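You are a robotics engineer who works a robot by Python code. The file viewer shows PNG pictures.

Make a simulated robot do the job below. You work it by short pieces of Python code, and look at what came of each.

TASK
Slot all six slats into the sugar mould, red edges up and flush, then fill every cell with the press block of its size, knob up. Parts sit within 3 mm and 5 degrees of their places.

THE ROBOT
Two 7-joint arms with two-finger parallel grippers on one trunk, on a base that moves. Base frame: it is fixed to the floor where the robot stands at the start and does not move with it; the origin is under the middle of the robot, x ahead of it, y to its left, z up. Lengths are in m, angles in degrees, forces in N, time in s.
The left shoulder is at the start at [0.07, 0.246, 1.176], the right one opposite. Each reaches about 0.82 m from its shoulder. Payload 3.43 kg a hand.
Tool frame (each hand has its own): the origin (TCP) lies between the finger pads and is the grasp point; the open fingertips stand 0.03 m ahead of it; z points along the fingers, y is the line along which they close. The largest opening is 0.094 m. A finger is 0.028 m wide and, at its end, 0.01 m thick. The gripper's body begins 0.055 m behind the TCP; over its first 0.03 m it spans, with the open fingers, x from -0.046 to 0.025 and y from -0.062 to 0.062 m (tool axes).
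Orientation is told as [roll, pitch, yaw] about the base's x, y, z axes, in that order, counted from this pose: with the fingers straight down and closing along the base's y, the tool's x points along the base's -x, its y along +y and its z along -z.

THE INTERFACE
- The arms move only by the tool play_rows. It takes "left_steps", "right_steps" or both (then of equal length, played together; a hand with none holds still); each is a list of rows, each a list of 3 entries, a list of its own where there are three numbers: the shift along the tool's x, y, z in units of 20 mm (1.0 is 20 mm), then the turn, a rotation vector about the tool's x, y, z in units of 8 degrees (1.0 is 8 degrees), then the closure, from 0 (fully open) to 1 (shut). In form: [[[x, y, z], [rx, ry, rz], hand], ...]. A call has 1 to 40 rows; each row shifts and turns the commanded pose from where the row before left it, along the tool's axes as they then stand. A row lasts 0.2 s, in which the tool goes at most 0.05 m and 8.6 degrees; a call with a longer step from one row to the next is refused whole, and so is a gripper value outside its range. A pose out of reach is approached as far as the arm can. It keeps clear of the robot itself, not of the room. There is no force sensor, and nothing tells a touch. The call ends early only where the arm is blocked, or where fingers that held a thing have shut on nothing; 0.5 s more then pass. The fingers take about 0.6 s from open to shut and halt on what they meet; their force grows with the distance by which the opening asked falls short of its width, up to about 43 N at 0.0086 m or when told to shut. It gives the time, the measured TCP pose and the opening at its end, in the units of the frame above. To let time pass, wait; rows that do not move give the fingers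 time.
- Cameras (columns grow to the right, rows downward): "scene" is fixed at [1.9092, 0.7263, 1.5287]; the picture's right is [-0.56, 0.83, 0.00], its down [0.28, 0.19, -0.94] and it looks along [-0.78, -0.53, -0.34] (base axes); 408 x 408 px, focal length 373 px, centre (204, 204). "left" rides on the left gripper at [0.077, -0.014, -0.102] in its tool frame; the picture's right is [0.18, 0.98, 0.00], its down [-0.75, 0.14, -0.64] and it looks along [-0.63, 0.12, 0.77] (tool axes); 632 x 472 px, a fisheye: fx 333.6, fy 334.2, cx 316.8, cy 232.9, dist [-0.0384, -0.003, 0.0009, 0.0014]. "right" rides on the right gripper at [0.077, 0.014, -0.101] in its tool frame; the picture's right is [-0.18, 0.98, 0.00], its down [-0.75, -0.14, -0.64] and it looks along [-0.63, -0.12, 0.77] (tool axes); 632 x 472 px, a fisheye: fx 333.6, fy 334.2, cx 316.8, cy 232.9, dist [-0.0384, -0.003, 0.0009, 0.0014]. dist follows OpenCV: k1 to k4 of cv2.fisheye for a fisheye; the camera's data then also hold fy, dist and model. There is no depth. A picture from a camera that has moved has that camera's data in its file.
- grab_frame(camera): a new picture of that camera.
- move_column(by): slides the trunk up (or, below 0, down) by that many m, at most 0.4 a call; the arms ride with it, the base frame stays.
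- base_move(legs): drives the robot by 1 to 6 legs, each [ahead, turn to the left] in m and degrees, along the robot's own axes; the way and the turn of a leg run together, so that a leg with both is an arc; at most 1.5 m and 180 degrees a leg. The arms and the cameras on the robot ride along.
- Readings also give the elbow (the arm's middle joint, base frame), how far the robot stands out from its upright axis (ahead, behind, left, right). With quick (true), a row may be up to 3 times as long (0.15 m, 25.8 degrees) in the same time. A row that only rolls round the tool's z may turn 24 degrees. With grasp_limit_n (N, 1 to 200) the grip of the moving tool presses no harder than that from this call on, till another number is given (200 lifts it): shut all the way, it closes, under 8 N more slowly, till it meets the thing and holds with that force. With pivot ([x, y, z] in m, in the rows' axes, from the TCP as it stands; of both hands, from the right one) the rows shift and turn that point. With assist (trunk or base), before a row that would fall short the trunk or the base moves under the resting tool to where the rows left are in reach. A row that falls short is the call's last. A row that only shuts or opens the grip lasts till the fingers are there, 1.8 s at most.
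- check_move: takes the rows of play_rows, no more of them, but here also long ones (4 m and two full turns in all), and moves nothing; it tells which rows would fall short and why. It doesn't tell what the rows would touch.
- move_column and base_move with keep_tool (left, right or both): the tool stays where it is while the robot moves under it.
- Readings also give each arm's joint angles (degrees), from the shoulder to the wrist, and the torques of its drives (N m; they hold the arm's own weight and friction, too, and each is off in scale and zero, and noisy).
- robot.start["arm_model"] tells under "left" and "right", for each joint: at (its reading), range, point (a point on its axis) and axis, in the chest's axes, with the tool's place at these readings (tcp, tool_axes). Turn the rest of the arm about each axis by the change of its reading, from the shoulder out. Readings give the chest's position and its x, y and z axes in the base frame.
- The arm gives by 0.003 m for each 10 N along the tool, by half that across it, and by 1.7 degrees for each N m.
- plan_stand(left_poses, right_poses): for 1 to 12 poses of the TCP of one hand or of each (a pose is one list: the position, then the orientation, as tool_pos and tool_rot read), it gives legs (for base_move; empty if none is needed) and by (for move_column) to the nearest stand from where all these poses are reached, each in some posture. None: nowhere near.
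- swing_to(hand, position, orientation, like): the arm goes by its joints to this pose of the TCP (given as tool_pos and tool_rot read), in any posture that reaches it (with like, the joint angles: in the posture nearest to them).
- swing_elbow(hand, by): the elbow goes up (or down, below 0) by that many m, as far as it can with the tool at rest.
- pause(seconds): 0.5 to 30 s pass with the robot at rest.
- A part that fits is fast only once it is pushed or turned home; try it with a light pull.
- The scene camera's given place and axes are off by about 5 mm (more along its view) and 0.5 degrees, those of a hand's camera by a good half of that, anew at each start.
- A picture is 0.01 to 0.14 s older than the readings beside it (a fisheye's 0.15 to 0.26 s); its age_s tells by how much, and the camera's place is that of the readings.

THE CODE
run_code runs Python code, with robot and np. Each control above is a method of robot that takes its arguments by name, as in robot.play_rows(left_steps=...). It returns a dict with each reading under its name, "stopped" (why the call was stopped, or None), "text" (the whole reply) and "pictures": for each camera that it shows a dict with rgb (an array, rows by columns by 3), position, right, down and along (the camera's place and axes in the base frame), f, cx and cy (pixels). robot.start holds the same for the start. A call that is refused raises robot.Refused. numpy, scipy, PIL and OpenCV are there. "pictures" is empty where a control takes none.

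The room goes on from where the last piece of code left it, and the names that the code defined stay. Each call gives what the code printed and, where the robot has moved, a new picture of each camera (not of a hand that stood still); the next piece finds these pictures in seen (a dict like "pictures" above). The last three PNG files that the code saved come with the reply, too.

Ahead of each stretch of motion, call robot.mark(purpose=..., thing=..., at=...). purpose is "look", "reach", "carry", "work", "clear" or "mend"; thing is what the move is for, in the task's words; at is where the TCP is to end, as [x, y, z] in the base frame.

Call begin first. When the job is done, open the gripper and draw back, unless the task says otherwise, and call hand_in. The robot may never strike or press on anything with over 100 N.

Request:
begin()

```text
The code runs in /workdir/runs/start0.
t: 0.0
left_tool_pos: [0.52, 0.1716, 1.1807]
left_tool_rot: [0.0, 0.1, 0.0]
left_opening: 0.0943
left_joint angles: [157.5, 7.8, 19.7, 86.8, 11.2, -88.8, 45.8]
left_joint torques: [13.2, 1.5, 3.17, -9.84, 0.17, 0.09, -0.12]
left_elbow: [0.2041, 0.2756, 1.4295]
right_tool_pos: [0.3913, -0.1598, 1.2497]
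right_tool_rot: [0.0, 0.0, 0.1]
right_opening: 0.0941
right_joint angles: [169.6, 31.4, 41.7, 105.9, 3.6, -106.8, 77.3]
right_joint torques: [8.56, -1.39, 4.27, -6.54, -0.06, -0.17, -0.05]
right_elbow: [0.137, -0.3786, 1.4263]
trunk travel left (down, up): [-0.756, 0.084]
robot x, y, heading: [-0.0012, 0.0004, -0.1]
stands out: [0.579, 0.272, 0.34, 0.458]
chest position: [-0.0007, 0.0005, 1.1757]
chest axes: [[1.0, 0.0, -0.0001], [0.0, 1.0, 0.0], [0.0001, 0.0, 1.0]]
at 0 s; pictures: scene, right, left
```

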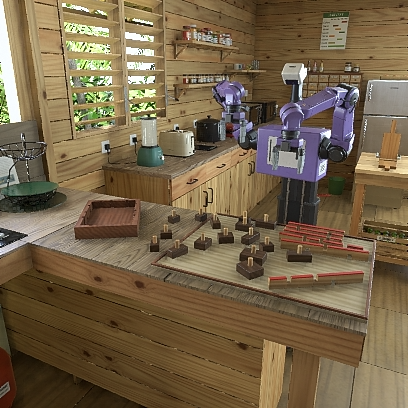

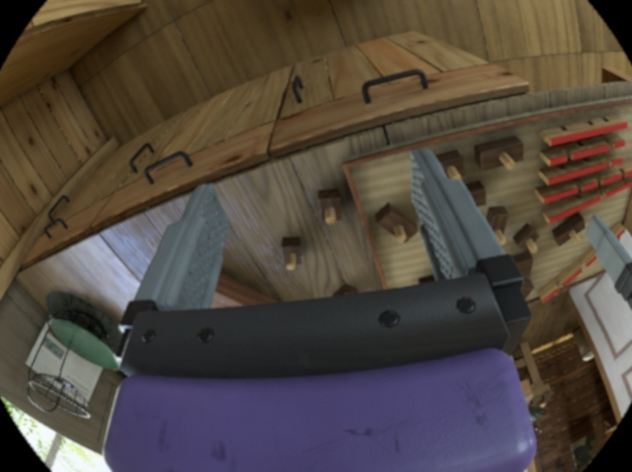

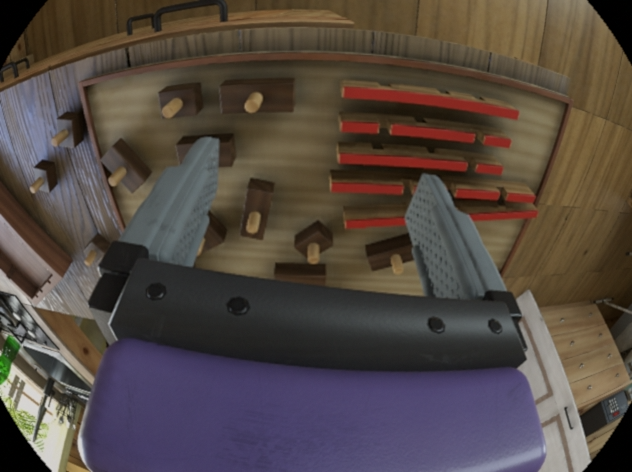

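```python
import numpy as np, cv2
from PIL import Image
S=robot.start
print(S.keys())
print(S['text'])
for k,p in S['pictures'].items():
    print(k,{a:(b if a!='rgb' else b.shape) for a,b in p.items()})
print(S['arm_model'])
def up(rgb,box,s,name):
    x0,y0,x1,y1=box
    im=Image.fromarray(rgb).crop(box).resize((int((x1-x0)*s),int((y1-y0)*s)),Image.BICUBIC); im.save(name)
up(S['pictures']['scene']['rgb'],(60,180,400,320),4,'a.png')
up(S['pictures']['left']['rgb'],(0,0,632,330),2.5,'b.png')
up(S['pictures']['right']['rgb'],(180,80,632,330),3,'c.png')
```

```text
dict_keys(['stopped', 'text', 't', 'left_tool_pos', 'left_tool_rot', 'left_opening', 'left_joint angles', 'left_joint torques', 'left_elbow', 'right_tool_pos', 'right_tool_rot', 'right_opening', 'right_joint angles', 'right_joint torques', 'right_elbow', 'trunk travel left (down, up)', 'robot x, y, heading', 'stands out', 'chest position', 'chest axes', 'pictures', 'arm_model'])
t: 0.0
left_tool_pos: [0.52, 0.1716, 1.1807]
left_tool_rot: [0.0, 0.1, 0.0]
left_opening: 0.0943
left_joint angles: [157.5, 7.8, 19.7, 86.8, 11.2, -88.8, 45.8]
left_joint torques: [13.2, 1.5, 3.17, -9.84, 0.17, 0.09, -0.12]
left_elbow: [0.2041, 0.2756, 1.4295]
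right_tool_pos: [0.3913, -0.1598, 1.2497]
right_tool_rot: [0.0, 0.0, 0.1]
right_opening: 0.0941
right_joint angles: [169.6, 31.4, 41.7, 105.9, 3.6, -106.8, 77.3]
right_joint torques: [8.56, -1.39, 4.27, -6.54, -0.06, -0.17, -0.05]
right_elbow: [0.137, -0.3786, 1.4263]
trunk travel left (down, up): [-0.756, 0.084]
robot x, y, heading: [-0.0012, 0.0004, -0.1]
stands out: [0.579, 0.272, 0.34, 0.458]
chest position: [-0.0007, 0.0005, 1.1757]
chest axes: [[1.0, 0.0, -0.0001], [0.0, 1.0, 0.0], [0.0001, 0.0, 1.0]]
scene {'position': array([1.9092, 0.7263, 1.5287]), 'right': array([-0.565 ,  0.8251,  0.    ]), 'down': array([ 0.2808,  0.1923, -0.9403]), 'along': array([-0.7758, -0.5313, -0.3403]), 'f': 372.7, 'cx': 204.0, 'cy': 204.0, 'age_s': 0.029, 'rgb': (408, 408, 3)}
right {'position': array([ 0.3154, -0.1465,  1.3503]), 'right': array([ 1.816e-01,  9.834e-01, -2.000e-04]), 'down': array([ 0.7528, -0.1389,  0.6434]), 'along': array([ 0.6327, -0.117 , -0.7655]), 'f': 333.6, 'cx': 316.8, 'cy': 232.9, 'fy': 334.2, 'dist': array([-0.0384, -0.003 ,  0.0009,  0.0014]), 'model': 'fisheye', 'age_s': 0.229, 'rgb': (472, 632, 3)}
left {'position': array([0.4417, 0.157 , 1.2826]), 'right': array([-1.821e-01,  9.833e-01,  3.000e-04]), 'down': array([0.7538, 0.1394, 0.6422]), 'along': array([ 0.6315,  0.1172, -0.7665]), 'f': 333.6, 'cx': 316.8, 'cy': 232.9, 'fy': 334.2, 'dist': array([-0.0384, -0.003 ,  0.0009,  0.0014]), 'model': 'fisheye', 'age_s': 0.191, 'rgb': (472, 632, 3)}
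{'left': {'at': [157.53, 7.84, 19.71, 86.8, 11.17, -88.76, 45.82], 'range': [[-66.0, 170.0], [-23.0, 147.0], [-147.0, 147.0], [2.0, 144.0], [-164.0, 164.0], [-164.0, 164.0], [-172.0, 172.0]], 'point': [[0.0699, 0.1771, 0.0001], [0.0699, 0.2463, 0.0001], [0.1027, 0.2582, 0.0796], [0.2058, 0.2759, 0.2557], [0.3126, 0.2456, 0.2549], [0.519, 0.1715, 0.1945], [0.519, 0.1715, 0.1395]], 'axis': [[0.0, -1.0, 0.0], [-0.9241, 0.0, 0.3821], [-0.3785, -0.1365, -0.9155], [0.2626, 0.9326, -0.2476], [-0.9073, 0.326, 0.2656], [-0.6218, -0.6033, 0.4995], [-0.001, -0.0002, 1.0]], 'slides': [False, False, False, False, False, False, False], 'tcp': [0.5192, 0.1715, 0.0045], 'tool_axes': [[-1.0, 0.0004, -0.001], [0.0004, 1.0, 0.0002], [0.001, 0.0002, -1.0]]}, 'right': {'at': [169.6, 31.4, 41.66, 105.89, 3.64, -106.78, 77.33], 'range': [[-66.0, 170.0], [-23.0, 147.0], [-147.0, 147.0], [2.0, 144.0], [-164.0, 164.0], [-164.0, 164.0], [-172.0, 172.0]], 'point': [[0.0699, -0.177, 0.0001], [0.0699, -0.2462, 0.0001], [0.0832, -0.2915, 0.073], [0.1381, -0.3803, 0.2493], [0.2265, -0.3169, 0.2715], [0.3914, -0.1603, 0.2643], [0.3915, -0.1603, 0.2093]], 'axis': [[0.0, -1.0, 0.0], [0.9836, 0.0, -0.1804], [0.154, -0.5211, 0.8395], [-0.5836, 0.6377, 0.5028], [0.7247, 0.6883, -0.0318], [0.8466, -0.1878, -0.4979], [0.0027, 0.0, -1.0]], 'slides': [False, False, False, False, False, False, False], 'tcp': [0.3919, -0.1603, 0.0743], 'tool_axes': [[-1.0, -0.0026, -0.0027], [-0.0026, 1.0, 0.0], [0.0027, 0.0, -1.0]]}}
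at 0 s; pictures: a.png, b.png, c.png
```

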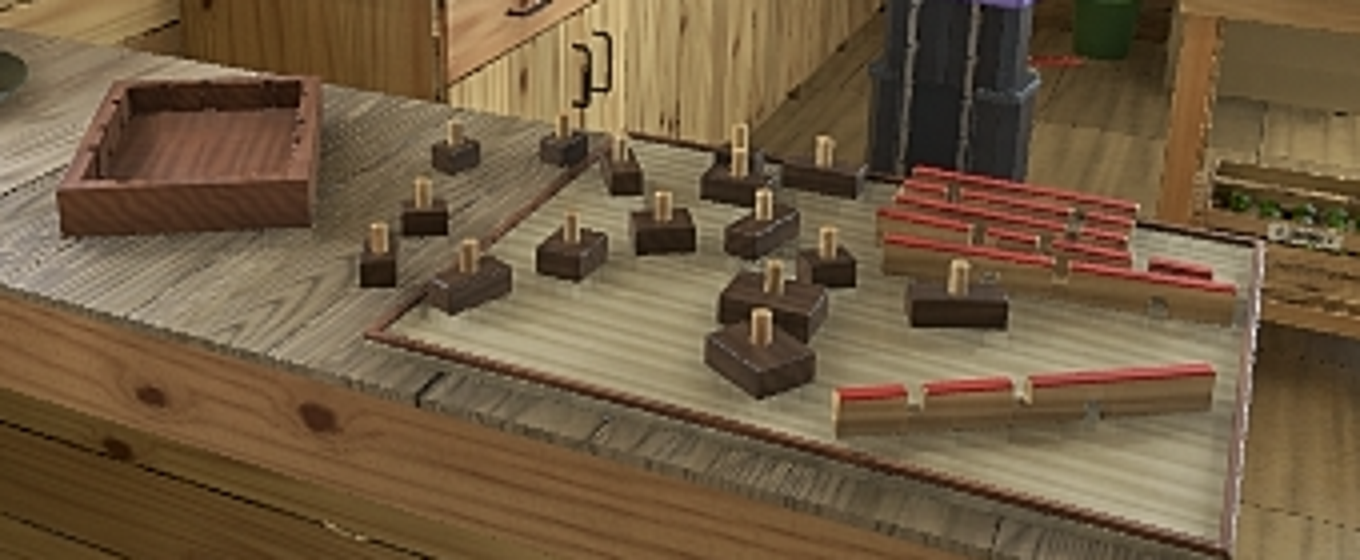

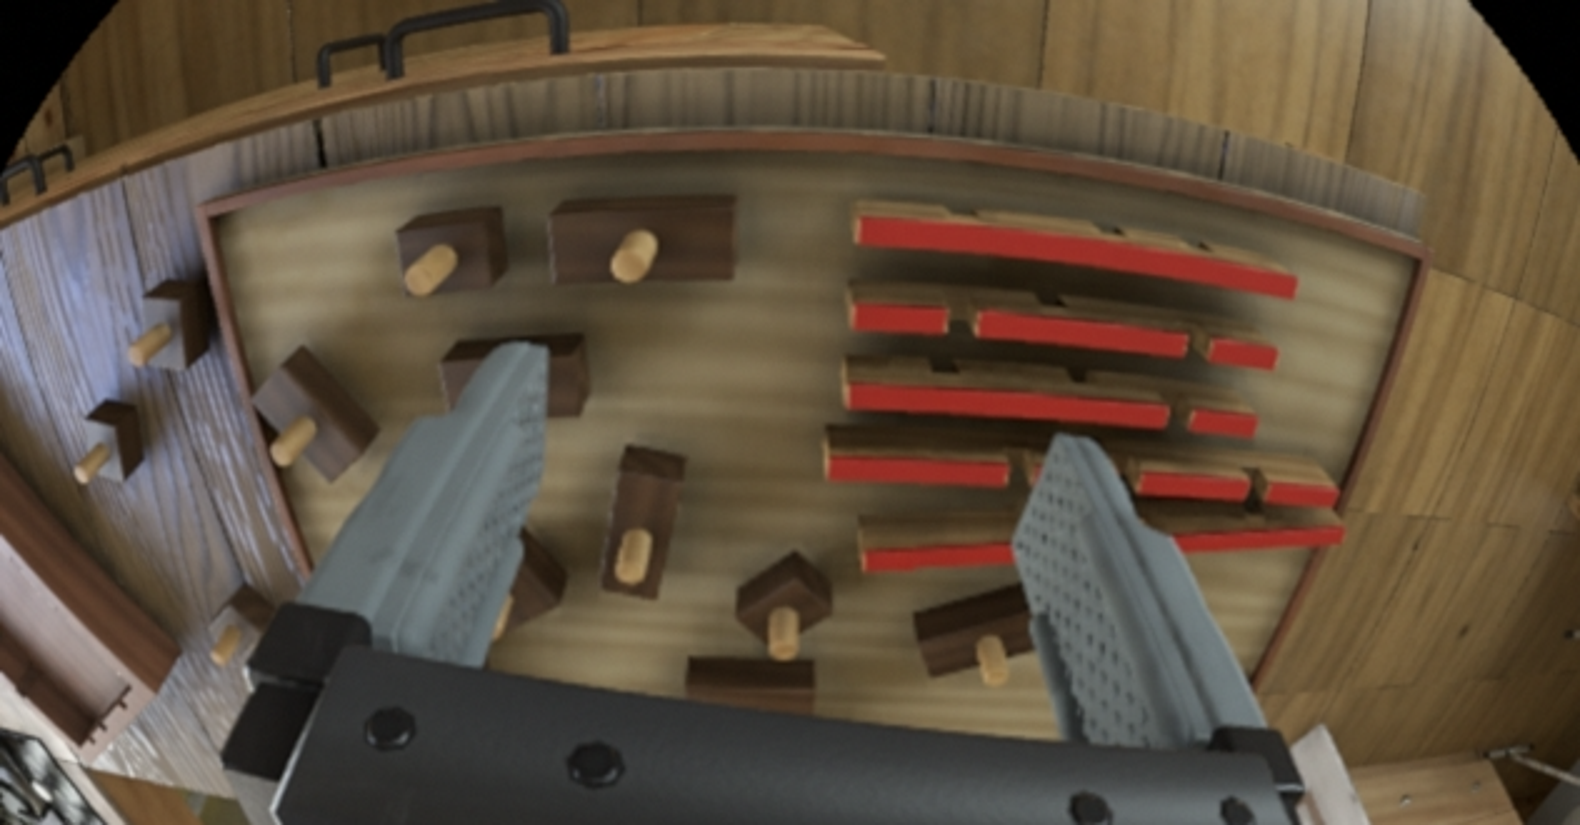

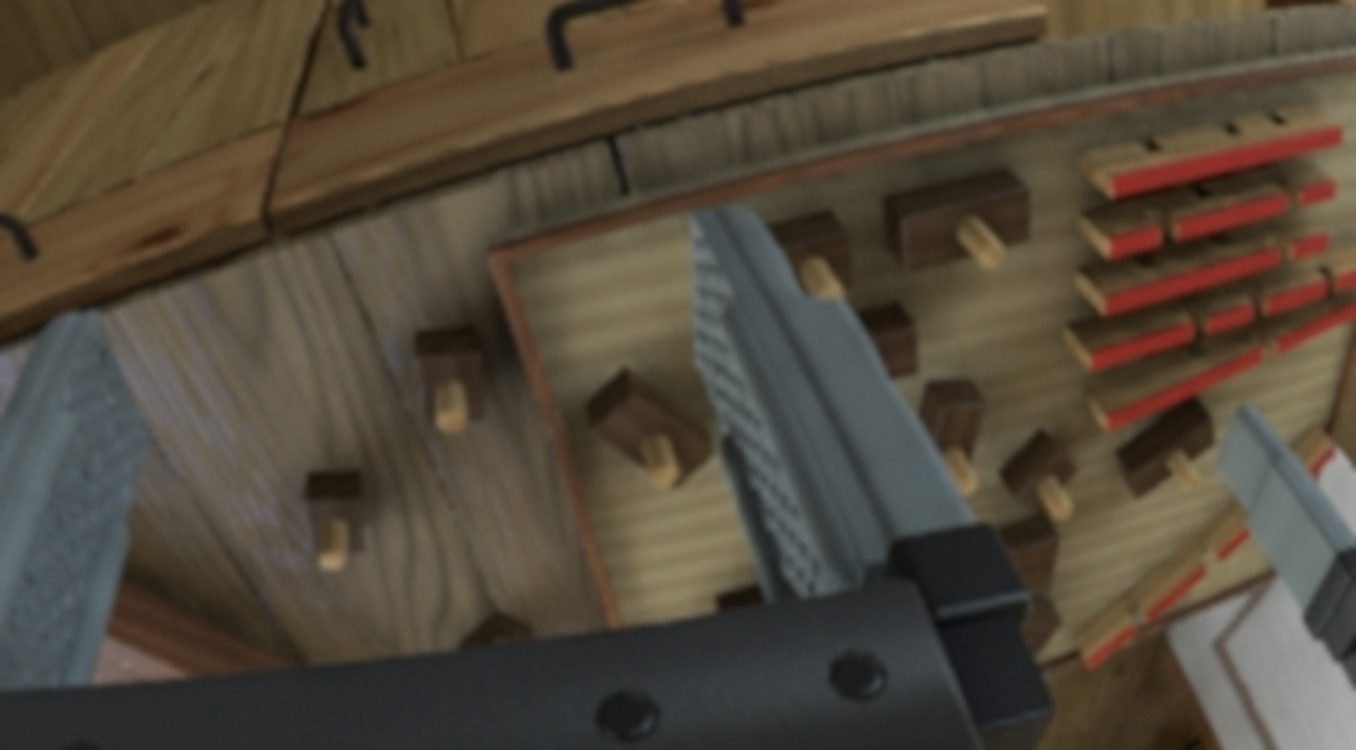

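```python
from scipy.spatial.transform import Rotation as Rot
from scipy.optimize import least_squares
def camR(p): 
    M=np.array([p['right'],p['down'],p['along']],float)
    u,s,vt=np.linalg.svd(M); return u@vt   # rows
def proj(p,X):
    X=np.asarray(X,float); c=(X-p['position'])@camR(p).T
    if p.get('model')=='fisheye':
        r=np.hypot(c[...,0],c[...,1]); th=np.arctan2(r,c[...,2]); k=p['dist']
        td=th*(1+k[0]*th**2+k[1]*th**4+k[2]*th**6+k[3]*th**8)
        s=td/np.maximum(r,1e-12)
        return np.stack([p['f']*c[...,0]*s+p['cx'],p['fy']*c[...,1]*s+p['cy']],-1)
    return np.stack([p['f']*c[...,0]/c[...,2]+p['cx'],p['f']*c[...,1]/c[...,2]+p['cy']],-1)
def ray(p,uv):
    uv=np.asarray(uv,float)
    if p.get('model')=='fisheye':
        a=(uv[...,0]-p['cx'])/p['f']; b=(uv[...,1]-p['cy'])/p['fy']; td=np.hypot(a,b); th=td.copy(); k=p['dist']
        for _ in range(20): th=td/(1+k[0]*th**2+k[1]*th**4+k[2]*th**6+k[3]*th**8)
        s=np.sin(th)/np.maximum(td,1e-12); c=np.stack([a*s,b*s,np.cos(th)],-1)
    else:
        c=np.stack([(uv[...,0]-p['cx'])/p['f'],(uv[...,1]-p['cy'])/p['f'],np.ones(uv.shape[:-1])],-1); c/=np.linalg.norm(c,axis=-1,keepdims=True)
    return c@camR(p)
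def onz(p,uv,z):
    d=ray(p,uv); t=(z-p['position'][2])/d[...,2]; return p['position']+d*t[...,None]
def tri(obs):
    A=np.zeros((3,3));b=np.zeros(3)
    for p,uv in obs:
        d=ray(p,uv);M=np.eye(3)-np.outer(d,d);A+=M;b+=M@p['position']
    X=np.linalg.solve(A,b); return X,[np.round(proj(p,X)-uv,1) for p,uv in obs]
P0=S['pictures']; sc,L0,R0=P0['scene'],P0['left'],P0['right']
def s_(x,y): return np.array([60+x/4,180+y/4])
def l_(x,y): return np.array([x/2.5,y/2.5])
def r_(x,y): return np.array([180+x/3,80+y/3])
print('tray corner',tri([(sc,s_(622,135)),(L0,l_(200,207)),(R0,r_(492,254))]))
print('knob',tri([(sc,s_(455,122)),(L0,l_(86,470)),(R0,r_(332,558))]))
print('knob',tri([(sc,s_(564,116)),(L0,l_(140,352)),(R0,r_(451,420))]))
print('knob',tri([(sc,s_(824,138)),(L0,l_(631,264)),(R0,r_(990,255))]))
print('knob',tri([(sc,s_(959,262)),(L0,l_(993,673)),(R0,r_(1190,480))]))
print('slat',tri([(sc,s_(913,171)),(L0,l_(860,230)),(R0,r_(1114,186))]))
print('slat',tri([(sc,s_(1136,207)),(L0,l_(1296,286)),(R0,r_(1340,134))]))
```

```text
tray corner (array([ 0.55365859, -0.14586725,  0.9026274 ]), [array([-1.5, -1. ]), array([2.4, 1.2]), array([ 1.9, -3.9])])
knob (array([ 0.7124683 , -0.26191912,  0.94242455]), [array([-1.1, -0.8]), array([-0. ,  0.3]), array([ 2.4, -2.8])])
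knob (array([ 0.62505417, -0.17800443,  0.94119907]), [array([-1.6, -1. ]), array([1.1, 0.5]), array([ 2.9, -3.8])])
knob (array([0.55998103, 0.111155  , 0.95249179]), [array([-1.5,  0.1]), array([-0. ,  2.3]), array([ 3.1, -3.2])])
knob (array([0.76276543, 0.33645355, 0.9511512 ]), [array([-1.8,  0.6]), array([-0.3,  0.6]), array([ 2.6, -1. ])])
slat (array([0.53658584, 0.20514381, 0.92950697]), [array([-0.9,  0. ]), array([0.5, 3.2]), array([ 1.1, -2.7])])
slat (array([0.50166076, 0.42247521, 0.92919914]), [array([-0.7,  0.4]), array([-2.2,  2.8]), array([ 2.1, -2.2])])
at 0 s; pictures: none, as the robot has not moved
```

```python
def topdown(p,z,xr,yr,res,name=None,grid=0.05,gain=1.0,ang=0,org=(0,0)):
    # image: up = +x, left = +y (local frame rotated by ang about org)
    xs=np.arange(xr[1],xr[0],-res); ys=np.arange(yr[1],yr[0],-res)
    Y,X=np.meshgrid(ys,xs); c,s=np.cos(np.radians(ang)),np.sin(np.radians(ang))
    Pw=np.stack([org[0]+c*X-s*Y,org[1]+s*X+c*Y,np.full_like(X,z)],-1); uv=proj(p,Pw).astype(np.float32)
    im=cv2.remap(p['rgb'],uv[...,0]-.5,uv[...,1]-.5,cv2.INTER_CUBIC)
    if gain!=1: im=np.clip(255*(im/255.)**(1/gain),0,255).astype(np.uint8)
    if name:
        o=im.copy()
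        if grid:
            for x in np.arange(np.ceil(xr[0]/grid)*grid,xr[1],grid):
                r=int(round((xr[1]-x)/res)); cv2.line(o,(0,r),(10,r),(0,255,255),1); cv2.putText(o,'%.2f'%x,(12,r+4),0,.4,(0,255,255))
                for y in np.arange(np.ceil(yr[0]/grid)*grid,yr[1],grid):
                    cc=int(round((yr[1]-y)/res)); cv2.drawMarker(o,(cc,r),(0,255,255),0,5,1)
            for y in np.arange(np.ceil(yr[0]/grid)*grid,yr[1],grid):
                cc=int(round((yr[1]-y)/res)); cv2.putText(o,'%.2f'%y,(cc-14,12),0,.4,(0,255,255))
        Image.fromarray(o).save(name)
    return im
# average several scene frames (free)
fr=[robot.grab_frame(camera='scene')['pictures']['scene'] for _ in range(6)]
sc=dict(fr[0]); sc['rgb']=np.mean([f['rgb'] for f in fr],0).round().astype(np.uint8)
topdown(sc,0.93,(0.4,1.25),(-0.7,0.6),0.001,'a.png',grid=0.1)
topdown(L0,0.93,(0.45,0.85),(-0.2,0.55),0.0005,'b.png')
up(sc['rgb'],(68,190,148,245),14,'c.png')
```

```text
at 0 s; pictures: a.png, b.png, c.png
```

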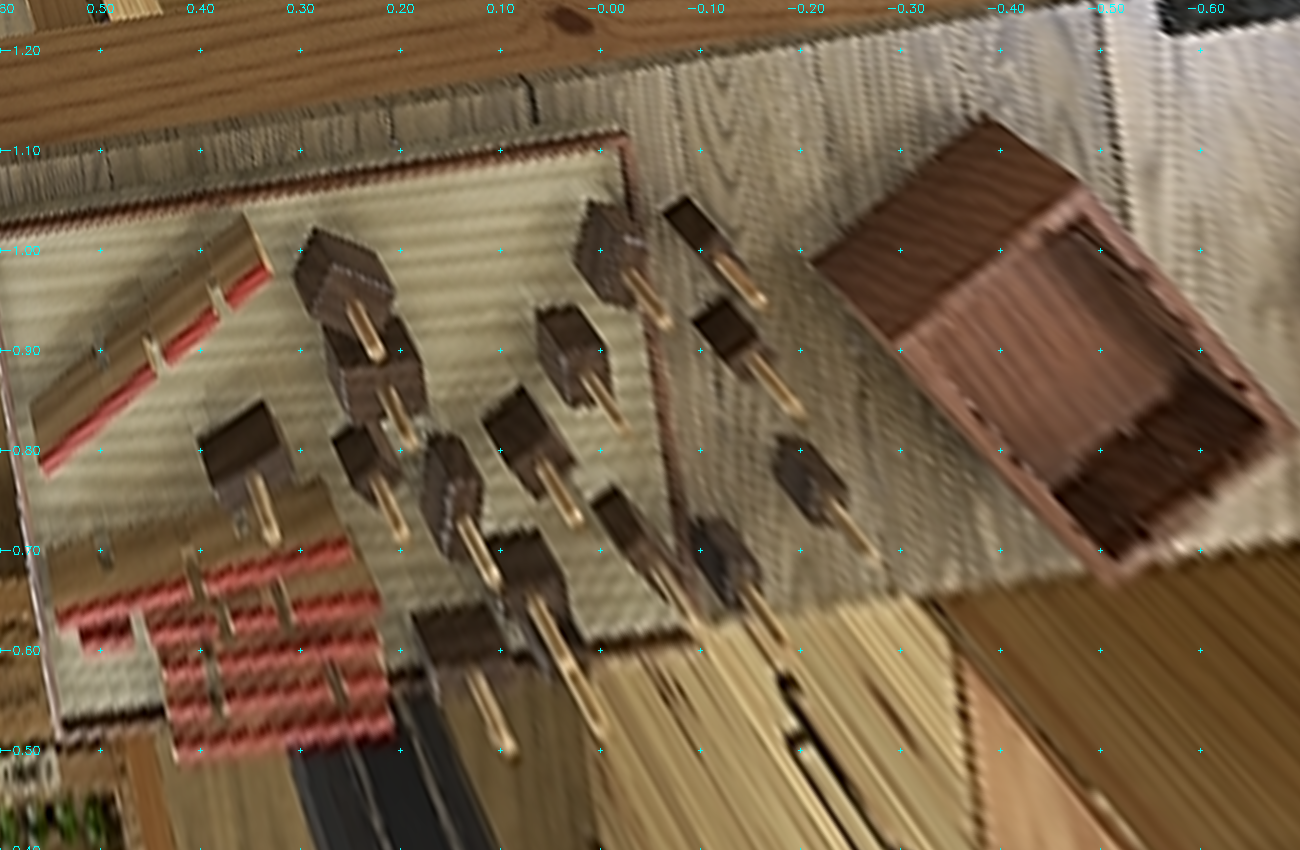

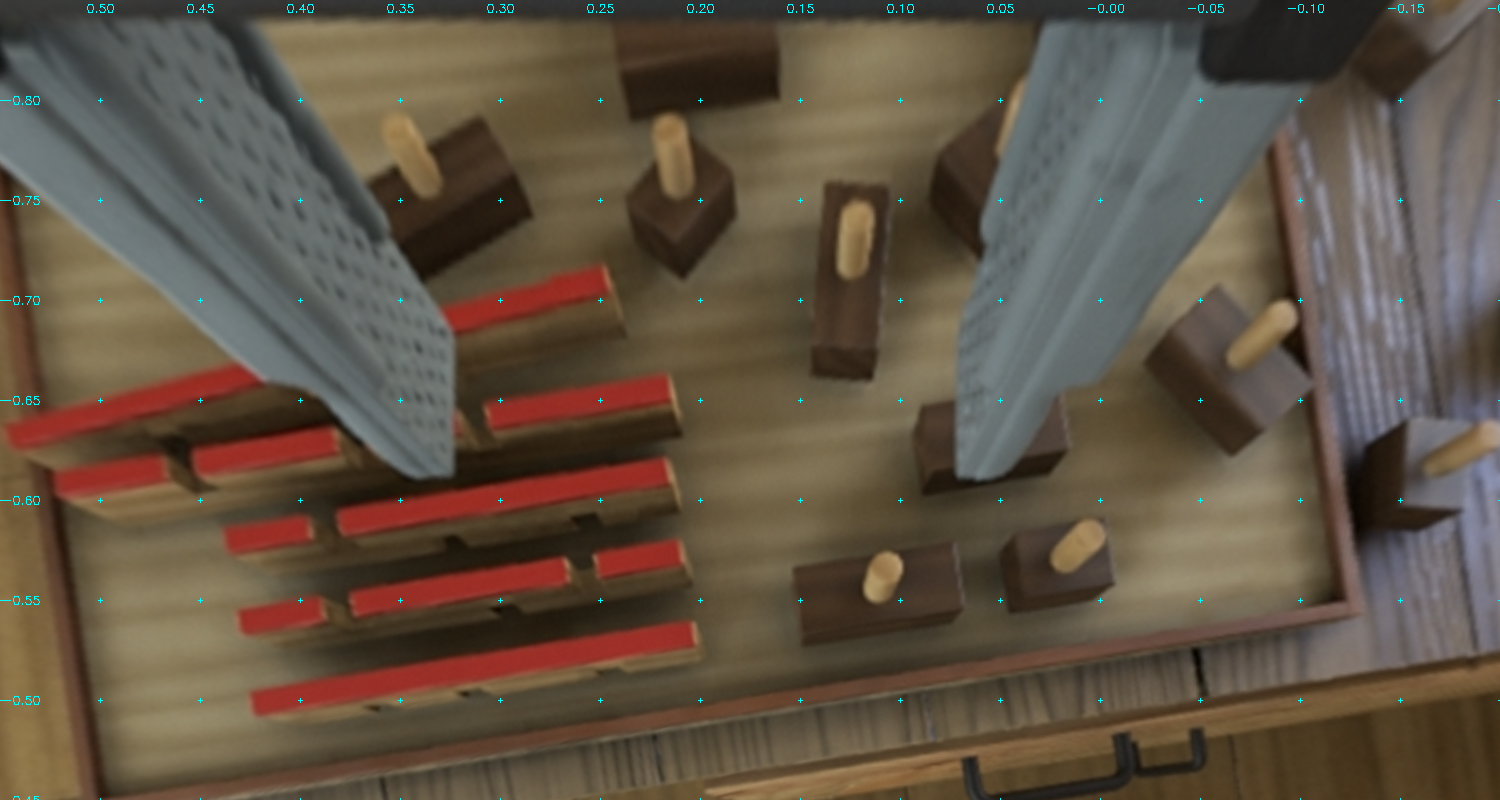

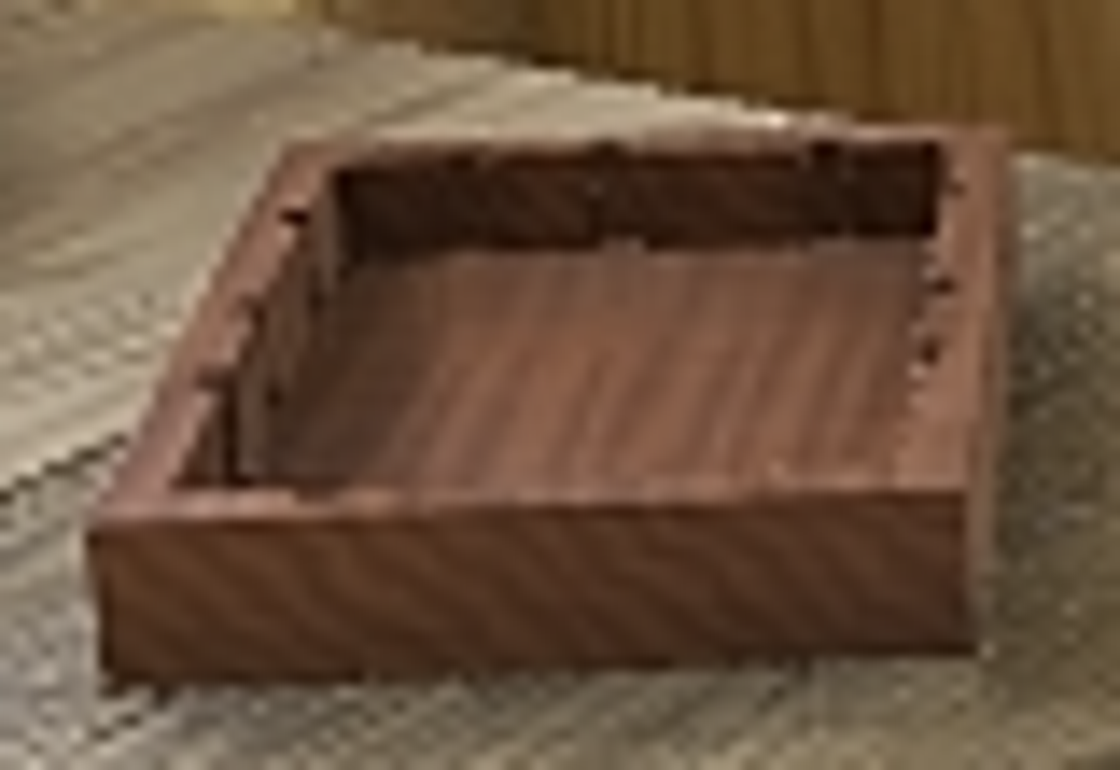

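```python
print('edge L',[onz(L0,l_(*q),0.892).round(3) for q in [(1422,190),(1225,130),(930,73),(600,77),(315,118),(0,228)]])
print('edge R',[onz(R0,np.array(q),0.892).round(3) for q in [(385,126),(270,160),(100,234),(22,270)]])
print('handle',tri([(L0,l_(395,32)),(R0,np.array([364,85]))]),tri([(L0,l_(555,3)),(R0,np.array([421,72]))]))
print('door corner',tri([(L0,l_(885,58)),(R0,np.array([528,85]))]))
up(sc['rgb'],(200,50,408,280),5,'a.png')
up(R0['rgb'],(0,0,632,300),2.4,'b.png')
for X in ([0.87,-0.5,0.97],[1.0,-0.48,0.97],[1.1,-0.48,0.97],[0.96,0,0.97],[1.05,0,0.97]):
    try:
        r=robot.plan_stand(left_poses=[X+[0,0,0]]); print(X,r['text'] if r else r)
    except Exception as e: print(e)
```

```text
edge L [array([0.411, 0.517, 0.892]), array([0.437, 0.375, 0.892]), array([0.458, 0.223, 0.892]), array([0.485, 0.076, 0.892]), array([ 0.507, -0.075,  0.892]), array([ 0.553, -0.37 ,  0.892])]
edge R [array([ 0.51 , -0.08 ,  0.892]), array([ 0.536, -0.261,  0.892]), array([ 0.612, -0.677,  0.892]), array([ 0.676, -1.137,  0.892])]
handle (array([ 0.47282828, -0.09065419,  0.77010052]), [array([-1. ,  1.7]), array([ 0.4, -1.7])]) (array([0.45602359, 0.01557365, 0.77366954]), [array([-1.7,  2.7]), array([ 0.7, -2.5])])
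door corner (array([0.46394685, 0.2049294 , 0.84165651]), [array([-3.2,  3.8]), array([ 1.4, -3.1])])
[0.87, -0.5, 0.97] legs: [[0.0, -53.1], [0.375, 0.0], [0.0, -6.9]]
by: 0.0
[1.0, -0.48, 0.97] legs: [[0.0, -66.8], [0.5712, 0.0], [0.0, 6.8]]
by: 0.0
[1.1, -0.48, 0.97] legs: None
by: None
[0.96, 0, 0.97] legs: [[0.0, -45.0], [0.3182, 0.0], [0.0, 15.0]]
by: 0.0
[1.05, 0, 0.97] legs: [[0.0, 45.0], [0.7425, 0.0], [0.0, -135.0]]
by: 0.0
at 0 s; pictures: scene, a.png, b.png
```

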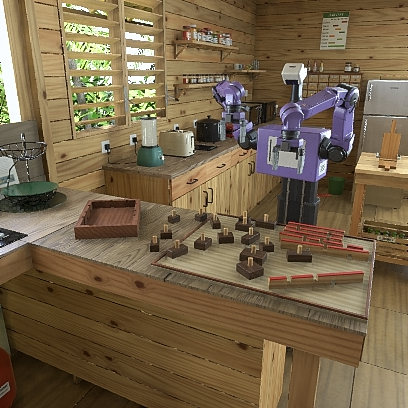

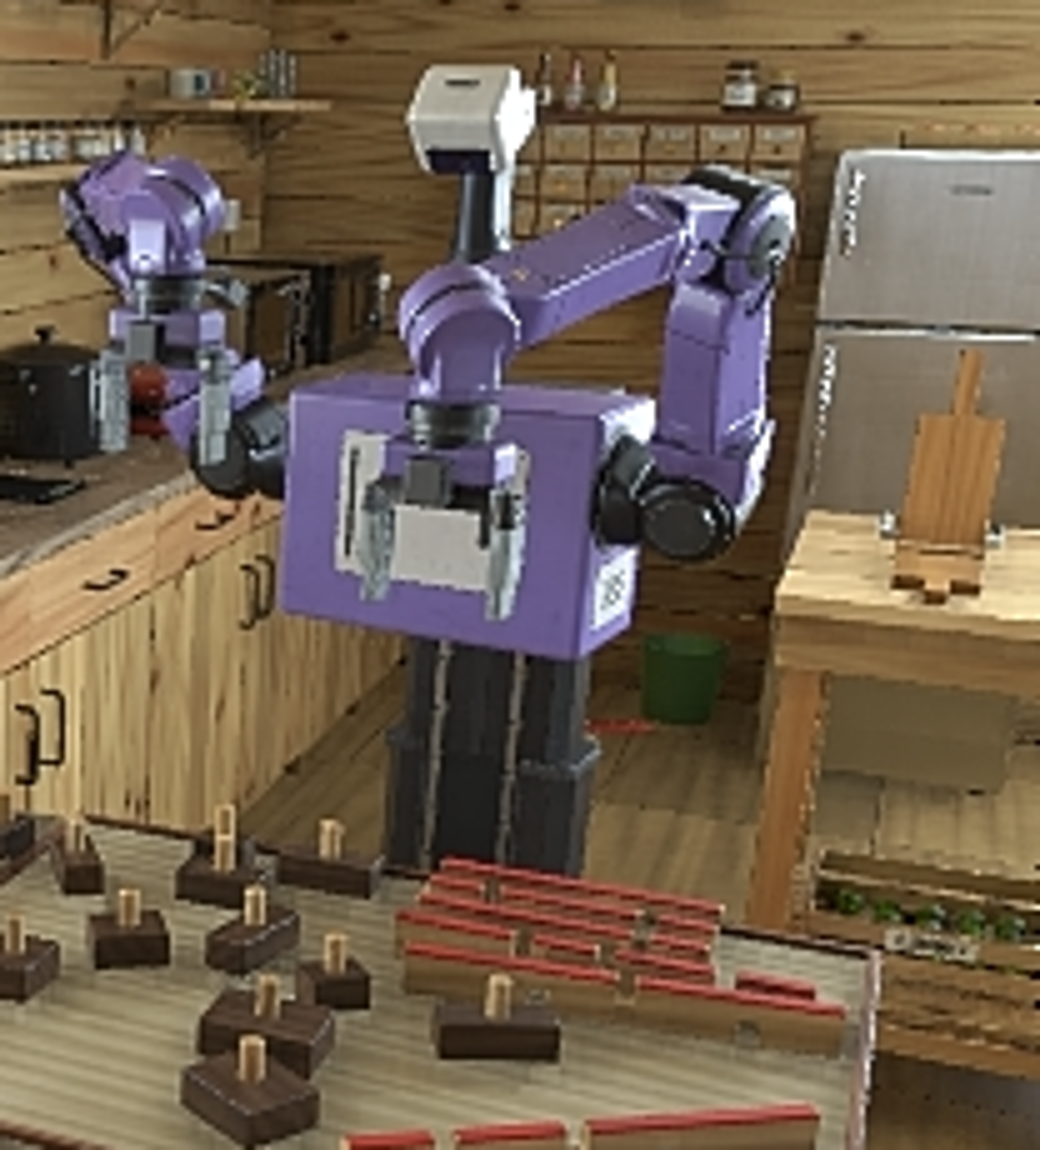

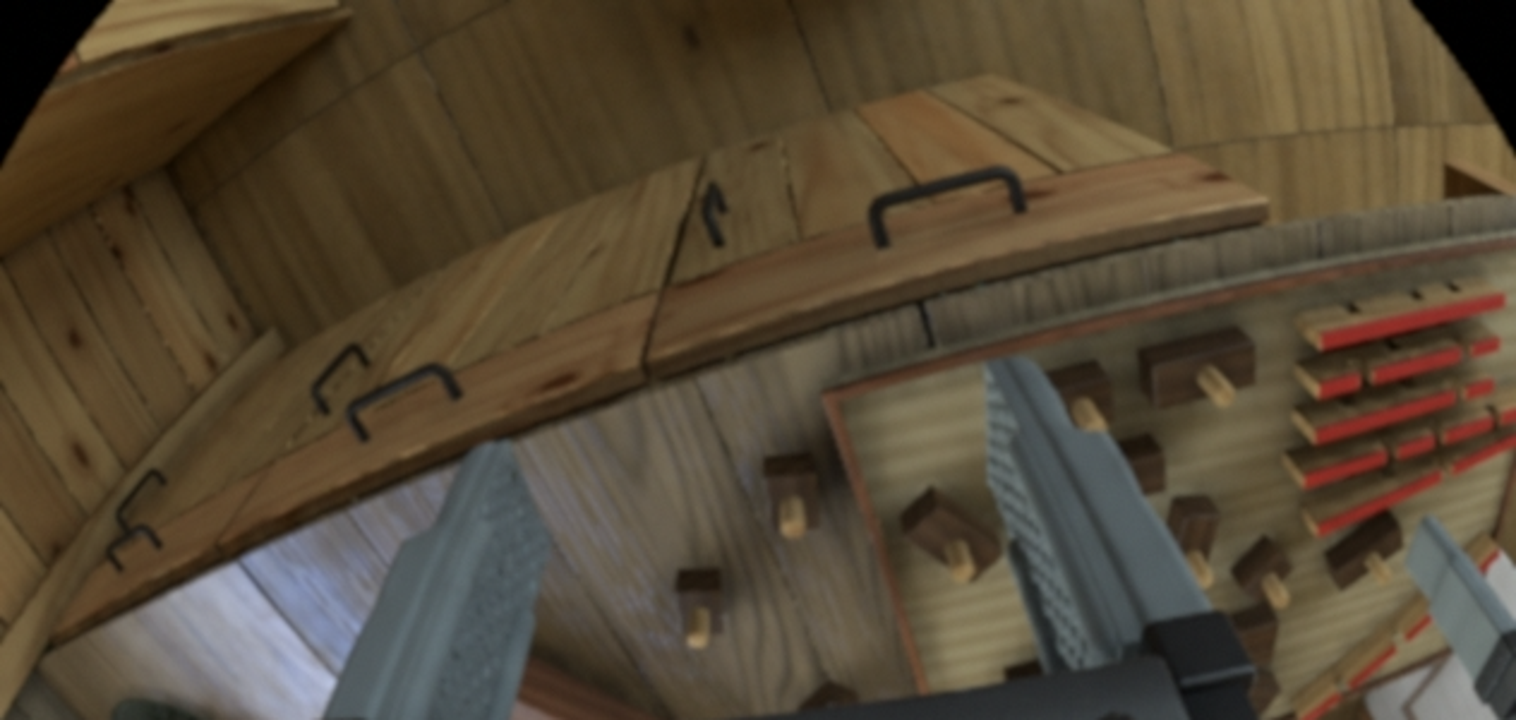

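```python
AM=S['arm_model']
def fk(hand,q):
    m=AM[hand]; R=np.eye(3); t=np.zeros(3); pts=[]
    for i in range(7):
        a=np.array(m['axis'][i]);a/=np.linalg.norm(a); p=np.array(m['point'][i]); pts.append(R@p+t)
        Ri=cv2.Rodrigues(a*np.radians(q[i]-m['at'][i]))[0]
        t=R@(p-Ri@p)+t; R=R@Ri
    return R@np.array(m['tcp'])+t, R@np.array(m['tool_axes']).T, np.array(pts)
print('other counter corner',onz(sc,np.array([171,176.]),0.9),onz(sc,np.array([103,165.]),0.9),onz(R0,np.array([145,5.]),0.1),'table',onz(sc,np.array([355,168.]),0.85),onz(sc,np.array([407,174.]),0.85))
sh=np.array([0.0699,0.2463,0])
lo=np.array([30,-20,-143,20]);hi=np.array([167,80,143,141])
for ang in range(-60,131,10):
    s=''
    for r in np.arange(0.25,0.63,0.025):
        W=sh+r*np.array([np.cos(np.radians(ang)),np.sin(np.radians(ang)),0])
        best=9
        for q0 in ([140,20,0,70],[150,60,-90,70],[150,60,90,70]):
            res=least_squares(lambda q: fk('left',list(q)+[0,0,0])[2][5]-W,q0,bounds=(lo,hi),max_nfev=40,x_scale=50)
            best=min(best,np.linalg.norm(res.fun))
            if best<1e-3: break
        s+='#' if best<1e-3 else '.'
    print(ang,s)
```

```text
other counter corner [ 0.16797061 -0.7162808   0.9       ] [ 0.21458568 -1.28772208  0.9       ] [ 0.10897668 -0.77837483  0.1       ] table [-0.89777363  0.13985724  0.85      ] [-0.92779129  0.47658033  0.85      ]
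-60 .###########....
-50 .#############..
-40 .#############..
-30 .############...
-20 .#############..
-10 .#############..
0 .#############..
10 .#############..
20 .############..#
30 .############...
40 .############...
50 .#############.#
60 .###############
70 .###############
80 .###############
90 .###############
100 .##############.
110 .#############..
120 .###########....
130 .##########.....
at 0 s; pictures: none, as the robot has not moved
```

```python
for h in ('left','right'):
    p,R,pts=fk(h,[0]*7); print(h,p.round(4),R.round(3),pts.round(4),sep='\n')
    # axes at zero
    m=AM[h]; Rr=np.eye(3); ax=[]
    for i in range(7):
        a=np.array(m['axis'][i]);a/=np.linalg.norm(a); ax.append(Rr@a); Rr=Rr@cv2.Rodrigues(a*np.radians(-m['at'][i]))[0]
    print(np.round(ax,3))
for j4 in (2,10,20,30,40,50,60,90): print(j4,np.linalg.norm(fk('left',[0,0,0,j4,0,0,0])[2][5]-sh).round(4))
```

```text
left
[ 0.07    0.2464 -0.8138]
[[-1. -0.  0.]
 [-0.  1.  0.]
 [-0.  0. -1.]]
[[ 6.990e-02  1.771e-01  1.000e-04]
 [ 6.990e-02  2.463e-01  1.000e-04]
 [ 7.000e-02  2.464e-01 -8.670e-02]
 [ 4.030e-02  2.464e-01 -2.894e-01]
 [ 6.990e-02  2.463e-01 -3.964e-01]
 [ 7.000e-02  2.464e-01 -6.238e-01]
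 [ 6.990e-02  2.464e-01 -6.788e-01]]
[[ 0.    -1.     0.   ]
 [ 1.     0.     0.   ]
 [-0.    -0.     1.   ]
 [-0.     1.     0.   ]
 [-0.    -0.     1.   ]
 [-0.    -0.866  0.5  ]
 [-0.    -0.     1.   ]]
right
[ 0.0701 -0.2463 -0.814 ]
[[-1. -0.  0.]
 [-0.  1. -0.]
 [-0. -0. -1.]]
[[ 6.990e-02 -1.770e-01  1.000e-04]
 [ 6.990e-02 -2.462e-01  1.000e-04]
 [ 7.000e-02 -2.463e-01 -8.680e-02]
 [ 4.030e-02 -2.463e-01 -2.895e-01]
 [ 7.000e-02 -2.463e-01 -3.965e-01]
 [ 7.000e-02 -2.463e-01 -6.240e-01]
 [ 7.000e-02 -2.462e-01 -6.790e-01]]
[[ 0.    -1.     0.   ]
 [-1.     0.    -0.   ]
 [ 0.    -0.    -1.   ]
 [ 0.     1.    -0.   ]
 [ 0.    -0.    -1.   ]
 [ 0.    -0.866 -0.5  ]
 [ 0.    -0.    -1.   ]]
2 0.6248
10 0.6266
20 0.6247
30 0.618
40 0.6067
50 0.5908
60 0.5704
90 0.4841
at 0 s; pictures: none, as the robot has not moved
```

```python
def Ra(a,d): return cv2.Rodrigues(np.array(a,float)*np.radians(d))[0]
def wrap(a,m=360): return (a+m/2)%m-m/2
E0=np.array([-0.0296,0,-0.2895]); F0=np.array([0.0297,0,-0.3344])
_j4=np.linspace(10.5,144,400); _d=np.array([np.linalg.norm(E0+Ra([0,1,0],j)@F0) for j in _j4])
T0=np.diag([-1.,1,-1]); A6=np.array([0,-0.8660254,0.5])
def ik_left(W,Rt=None,j3s=np.arange(-145,146,5.)):
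    # W: wrist relative to left shoulder, chest axes
    d=np.linalg.norm(W); out=[]
    if d>_d[0] or d<_d[-1]: return out
    j4=np.interp(-d,-_d,_j4); w0=E0+Ra([0,1,0],j4)@F0
    for j3 in j3s:
        w=Ra([0,0,1],j3)@w0; r=np.hypot(w[1],w[2])
        if abs(W[1])>r: continue
        ph=np.arctan2(w[2],w[1])
        for sg in (-1,1):
            j2=wrap(np.degrees(sg*np.arccos(W[1]/r)-ph)); v=Ra([1,0,0],j2)@w
            j1=wrap(np.degrees(np.arctan2(W[2],W[0])-np.arctan2(v[2],v[0])))
            if not(-66<=j1<=170 and -23<=j2<=147): continue
            R3=Ra([0,-1,0],j1)@Ra([1,0,0],j2)@Ra([0,0,1],j3); el=R3@E0
            if Rt is None: out.append(([j1,j2,j3,j4],el)); continue
            M=(R3@Ra([0,1,0],j4)).T@Rt@T0.T; c=(M[2,2]-0.25)/0.75
            if abs(c)>1: continue
            j6=-np.degrees(np.arccos(c)); z=Ra(A6,j6)[:,2]
            j5=wrap(np.degrees(np.arctan2(M[1,2],M[0,2])-np.arctan2(z[1],z[0])))
            N=(Ra([0,0,1],j5)@Ra(A6,j6)).T@M; j7=np.degrees(np.arctan2(N[1,0],N[0,0]))
            out.append(([j1,j2,j3,j4,j5,j6,j7],el))
    return out
print(ik_left(np.array([0.519,0.1715,0.1945])-sh,T0,[19.7]))
for ang in range(-40,131,10):
    s=''
    for r in (0.3,0.4,0.5,0.6):
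        o=[x for x in ik_left(r*np.array([np.cos(np.radians(ang)),np.sin(np.radians(ang)),0])+[0,0,-0.02],T0) if x[0][1]<85 and x[0][0]<166]
        if o:
            b=max(o,key=lambda x:x[1][2]); s+=' | '+' '.join('%d'%v for v in b[0])+' z%.2f'%b[1][2]
        else: s+=' | none'
    print(ang,s)
```

```text
[([np.float64(157.5231541211839), np.float64(7.827138559209487), 19.7, np.float64(86.7760154364289), np.float64(11.227468816968809), np.float64(-88.81364616671017), np.float64(45.84221018532054)], array([0.13591766, 0.02954045, 0.25561721]))]
-40  | 159 -5 40 134 -11 -32 65 z0.26 | 155 -21 35 111 14 -42 48 z0.23 | 137 -21 35 85 2 -57 63 z0.18 | 105 -21 55 44 -23 -88 81 z0.05
-30  | 160 -3 30 134 -6 -32 50 z0.26 | 153 -17 25 111 16 -42 36 z0.23 | 136 -17 25 85 7 -56 49 z0.18 | 112 -21 25 44 6 -80 58 z0.08
-20  | 160 -2 20 134 -1 -31 36 z0.26 | 151 -14 15 111 19 -42 24 z0.23 | 135 -13 15 85 13 -56 36 z0.18 | 112 -17 10 44 19 -79 43 z0.08
-10  | 161 -1 10 134 3 -31 21 z0.26 | 148 -2 10 111 5 -42 25 z0.23 | 134 -9 5 85 18 -56 22 z0.18 | 112 -8 5 44 21 -79 33 z0.08
0  | 161 0 0 134 7 -31 7 z0.26 | 148 0 0 111 10 -42 10 z0.23 | 133 0 0 85 15 -56 15 z0.18 | 111 0 0 44 22 -79 22 z0.08
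10  | 161 1 -10 134 12 -31 -5 z0.26 | 148 2 -10 111 16 -42 -2 z0.23 | 134 9 -5 85 11 -56 7 z0.18 | 112 8 -5 44 24 -79 12 z0.08
20  | 160 2 -20 134 17 -31 -19 z0.26 | 151 14 -15 111 2 -42 -2 z0.23 | 135 13 -15 85 16 -56 -6 z0.18 | 112 17 -10 44 25 -79 1 z0.08
30  | 160 3 -30 134 22 -32 -33 z0.26 | 153 17 -25 111 5 -42 -14 z0.23 | 138 23 -20 85 11 -56 -12 z0.18 | 115 28 -10 44 20 -79 -6 z0.08
40  | 159 5 -40 134 28 -32 -48 z0.26 | 155 21 -35 111 7 -42 -26 z0.23 | 141 27 -30 85 14 -56 -24 z0.18 | 118 37 -15 44 19 -79 -16 z0.08
50  | 158 6 -50 134 34 -34 -63 z0.26 | 159 24 -45 111 7 -42 -36 z0.23 | 145 32 -40 85 16 -56 -35 z0.18 | 121 44 -25 44 24 -79 -27 z0.08
60  | 156 7 -60 134 43 -36 -79 z0.25 | 145 16 -60 111 47 -48 -73 z0.21 | 152 38 -50 85 14 -56 -44 z0.18 | 127 52 -35 44 26 -79 -38 z0.08
70  | 150 9 -70 134 55 -41 -96 z0.24 | 141 19 -70 111 57 -52 -88 z0.20 | 145 37 -65 85 38 -59 -68 z0.17 | 140 61 -45 44 20 -79 -46 z0.08
80  | 133 10 -80 134 81 -57 -116 z0.19 | 131 23 -80 111 75 -63 -104 z0.16 | 121 37 -80 85 81 -76 -91 z0.11 | 153 65 -65 44 26 -79 -58 z0.08
90  | none | none | none | 0 64 -90 44 -126 -139 -36 z-0.10
100  | 137 24 -95 134 81 -57 -136 z0.19 | 163 34 -100 111 46 -48 -113 z0.21 | 147 51 -100 85 67 -69 -109 z0.13 | 152 73 -110 44 75 -88 -89 z0.05
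110  | 146 30 -105 134 76 -53 -145 z0.20 | 158 40 -110 111 63 -55 -130 z0.19 | 158 56 -115 85 68 -69 -119 z0.13 | 159 83 -140 44 101 -97 -99 z0.02
120  | 151 35 -115 134 76 -54 -155 z0.20 | 156 48 -120 111 75 -62 -144 z0.17 | 162 64 -130 85 81 -76 -131 z0.11 | -62 82 60 44 129 -108 -105 z-0.01
130  | 155 41 -125 134 80 -57 -166 z0.19 | 155 57 -130 111 87 -72 -155 z0.13 | 159 77 -145 85 104 -91 -140 z0.05 | -65 71 55 44 141 -113 -112 z-0.03
at 0 s; pictures: none, as the robot has not moved
```

```python
def Rtool(rpy): return Rot.from_euler('xyz',rpy,degrees=True).as_matrix()@T0
def rpy_of(R): return Rot.from_matrix(R@T0.T).as_euler('xyz',degrees=True)
ST={'r':S,'c':0.0}
VIEWS=[]; LOG=[]
def cur(): r=ST['r']; return np.array(r['left_tool_pos']),Rtool(r['left_tool_rot'])
def show(r=None):
    r=r or ST['r']; print('t',r['t'],'stop',r['stopped'],'pos',r['left_tool_pos'],'rot',r['left_tool_rot'],'open',r['left_opening'],'\n q',r['left_joint angles'],'tq',r['left_joint torques'],'base',r['robot x, y, heading'],'chest',r['chest position'])
def snap(tag,n=3,cam='left'):
    fs=[robot.grab_frame(camera=cam) for _ in range(n)]
    p=dict(fs[-1]['pictures'][cam]); p['rgbf']=np.mean([f['pictures'][cam]['rgb'] for f in fs],0).astype(np.float32); p['rgb']=p['rgbf'].round().astype(np.uint8)
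    p['tag']=tag; p['cam']=cam; p['read']={k:v for k,v in (fs[-1] if 'left_tool_pos' in fs[-1] else ST['r']).items() if k not in('pictures','text')}; p['i']=len(VIEWS); VIEWS.append(p); return p
def rows_from(poses,p0,R0_):
    rows=[]; p,R=p0,R0_
    for (q,Q,c) in poses:
        rows.append([list(map(float,R.T@(q-p)/0.02)),list(map(float,Rot.from_matrix(R.T@Q).as_rotvec(degrees=True)/8)),float(np.clip(c,0,1))]); p,R=q,Q
    return rows
def path(wps,start,step=0.042,astep=8.2,rad=0.04,ease=True):
    # waypoints: [x,y,z,roll,pitch,yaw(unwrapped),closure]; corners rounded; roll/pitch applied before yaw
    W=np.array([start]+list(wps),float); pts=[W[0]]
    for i in range(1,len(W)-1):
        a,b,c=W[i-1],W[i],W[i+1]; fa=min(0.5,rad/max(np.linalg.norm((b-a)[:3]),1e-6)); fc=min(0.5,rad/max(np.linalg.norm((c-b)[:3]),1e-6))
        A=b+(a-b)*fa; C=b+(c-b)*fc
        for t in np.linspace(0,1,12): pts.append((1-t)**2*A+2*t*(1-t)*b+t*t*C)
    pts.append(W[-1]); pts=np.array(pts); d=np.diff(pts,axis=0)
    s=np.r_[0,np.cumsum(np.maximum(np.maximum(np.linalg.norm(d[:,:3],axis=1)/step,np.linalg.norm(d[:,3:6],axis=1)/astep),1e-7))]
    n=1
    while True:
        w=np.ones(n)
        if ease and n>=3: w[0]=0.55; w[-1]=0.45
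        if w.sum()>=s[-1]*w.max(): break
        n+=1
    ss=np.cumsum(w)/w.sum()*s[-1]
    return np.stack([np.interp(ss,s,pts[:,k]) for k in range(7)],1)
def state():
    r=ST['r']; return np.r_[r['left_tool_pos'],r['left_tool_rot'],ST['c']]
def mkrows(wps,**kw):
    s0=state(); P=path(wps,s0,**kw)
    return rows_from([(x[:3],Rtool(x[3:6]),x[6]) for x in P],s0[:3],Rtool(s0[3:6]))
def check(wps,**kw):
    rows=mkrows(wps,**kw); r=robot.check_move(left_steps=rows); print(len(rows),'rows:',r['text']); return r
def go(wps,lim=None,**kw):
    rows=mkrows(wps,**kw); ex={} if lim is None else {'grasp_limit_n':lim}; s0=state()
    r=robot.play_rows(left_steps=rows,**ex); ST['r']=r; ST['c']=wps[-1][6]; LOG.append((s0,np.array(wps[-1],float),state()))
    show(); e=state()-np.array(wps[-1]); print(' rows',len(rows),'err mm',(e[:3]*1e3).round(1),'deg',wrap(e[3:6]).round(2)); return r
v=snap('start'); print(v['read'])
check([[0.58,0.27,1.14,0,0,-40,0],[0.635,0.349,1.05,0,0,-81,0.7],[0.635,0.349,0.94,0,0,-81,0.7]])
robot.mark(purpose='reach',thing='first slat (long, three notches up)',at=[0.635,0.349,0.94])
go([[0.58,0.27,1.13,0,0,-40,0]])
v=snap('toD1')
```

```text
{'stopped': None, 't': 0.0, 'left_tool_pos': [0.52, 0.1716, 1.1807], 'left_tool_rot': [0.0, 0.1, 0.0], 'left_opening': 0.0943, 'left_joint angles': [157.5, 7.8, 19.7, 86.8, 11.2, -88.8, 45.8], 'left_joint torques': [13.2, 1.5, 3.17, -9.84, 0.17, 0.09, -0.12], 'left_elbow': [0.2041, 0.2756, 1.4295], 'right_tool_pos': [0.3913, -0.1598, 1.2497], 'right_tool_rot': [0.0, 0.0, 0.1], 'right_opening': 0.0941, 'right_joint angles': [169.6, 31.4, 41.7, 105.9, 3.6, -106.8, 77.3], 'right_joint torques': [8.56, -1.39, 4.27, -6.54, -0.06, -0.17, -0.05], 'right_elbow': [0.137, -0.3786, 1.4263], 'trunk travel left (down, up)': [-0.756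, 0.084], 'robot x, y, heading': [-0.0012, 0.0004, -0.1], 'stands out': [0.579, 0.272, 0.34, 0.458], 'chest position': [-0.0007, 0.0005, 1.1757], 'chest axes': [[1.0, 0.0, -0.0001], [0.0, 1.0, 0.0], [0.0001, 0.0, 1.0]], 'arm_model': {'left': {'at': [157.53, 7.84, 19.71, 86.8, 11.17, -88.76, 45.82], 'range': [[-66.0, 170.0], [-23.0, 147.0], [-147.0, 147.0], [2.0, 144.0], [-164.0, 164.0], [-164.0, 164.0], [-172.0, 172.0]], 'point': [[0.0699, 0.1771, 0.0001], [0.0699, 0.2463, 0.0001], [0.1027, 0.2582, 0.0796], [0.2058, 0.2759, 0.2557], [0.3126, 0.2456, 0.2549], [0.519, 0.1715, 0.1945], [0.519, 0.1715, 0.1395]], 'axis': [[0.0, -1.0, 0.0], [-0.9241, 0.0, 0.3821], [-0.3785, -0.1365, -0.9155], [0.2626, 0.9326, -0.2476], [-0.9073, 0.326, 0.2656], [-0.6218, -0.6033, 0.4995], [-0.001, -0.0002, 1.0]], 'slides': [False, False, False, False, False, False, False], 'tcp': [0.5192, 0.1715, 0.0045], 'tool_axes': [[-1.0, 0.0004, -0.001], [0.0004, 1.0, 0.0002], [0.001, 0.0002, -1.0]]}, 'right': {'at': [169.6, 31.4, 41.66, 105.89, 3.64, -106.78, 77.33], 'range': [[-66.0, 170.0], [-23.0, 147.0], [-147.0, 147.0], [2.0, 144.0], [-164.0, 164.0], [-164.0, 164.0], [-172.0, 172.0]], 'point': [[0.0699, -0.177, 0.0001], [0.0699, -0.2462, 0.0001], [0.0832, -0.2915, 0.073], [0.1381, -0.3803, 0.2493], [0.2265, -0.3169, 0.2715], [0.3914, -0.1603, 0.2643], [0.3915, -0.1603, 0.2093]], 'axis': [[0.0, -1.0, 0.0], [0.9836, 0.0, -0.1804], [0.154, -0.5211, 0.8395], [-0.5836, 0.6377, 0.5028], [0.7247, 0.6883, -0.0318], [0.8466, -0.1878, -0.4979], [0.0027, 0.0, -1.0]], 'slides': [False, False, False, False, False, False, False], 'tcp': [0.3919, -0.1603, 0.0743], 'tool_axes': [[-1.0, -0.0026, -0.0027], [-0.0026, 1.0, 0.0], [0.0027, 0.0, -1.0]]}}}
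14 rows: every row is in reach
t 1.8 stop None pos [0.5806, 0.2689, 1.1294] rot [0.2, -0.1, -39.9] open 0.0943 
 q [142.9, 21.5, 22.6, 75.7, -4.8, -90.0, 1.9] tq [15.64, -3.97, 5.05, -8.45, 0.12, 0.16, -0.03] base [-0.0012, 0.0004, -0.1] chest [-0.0009, 0.0003, 1.1757]
 rows 6 err mm [ 0.6 -1.1 -0.6] deg [ 0.2 -0.1  0.1]
at 2 s; pictures: scene, left
```

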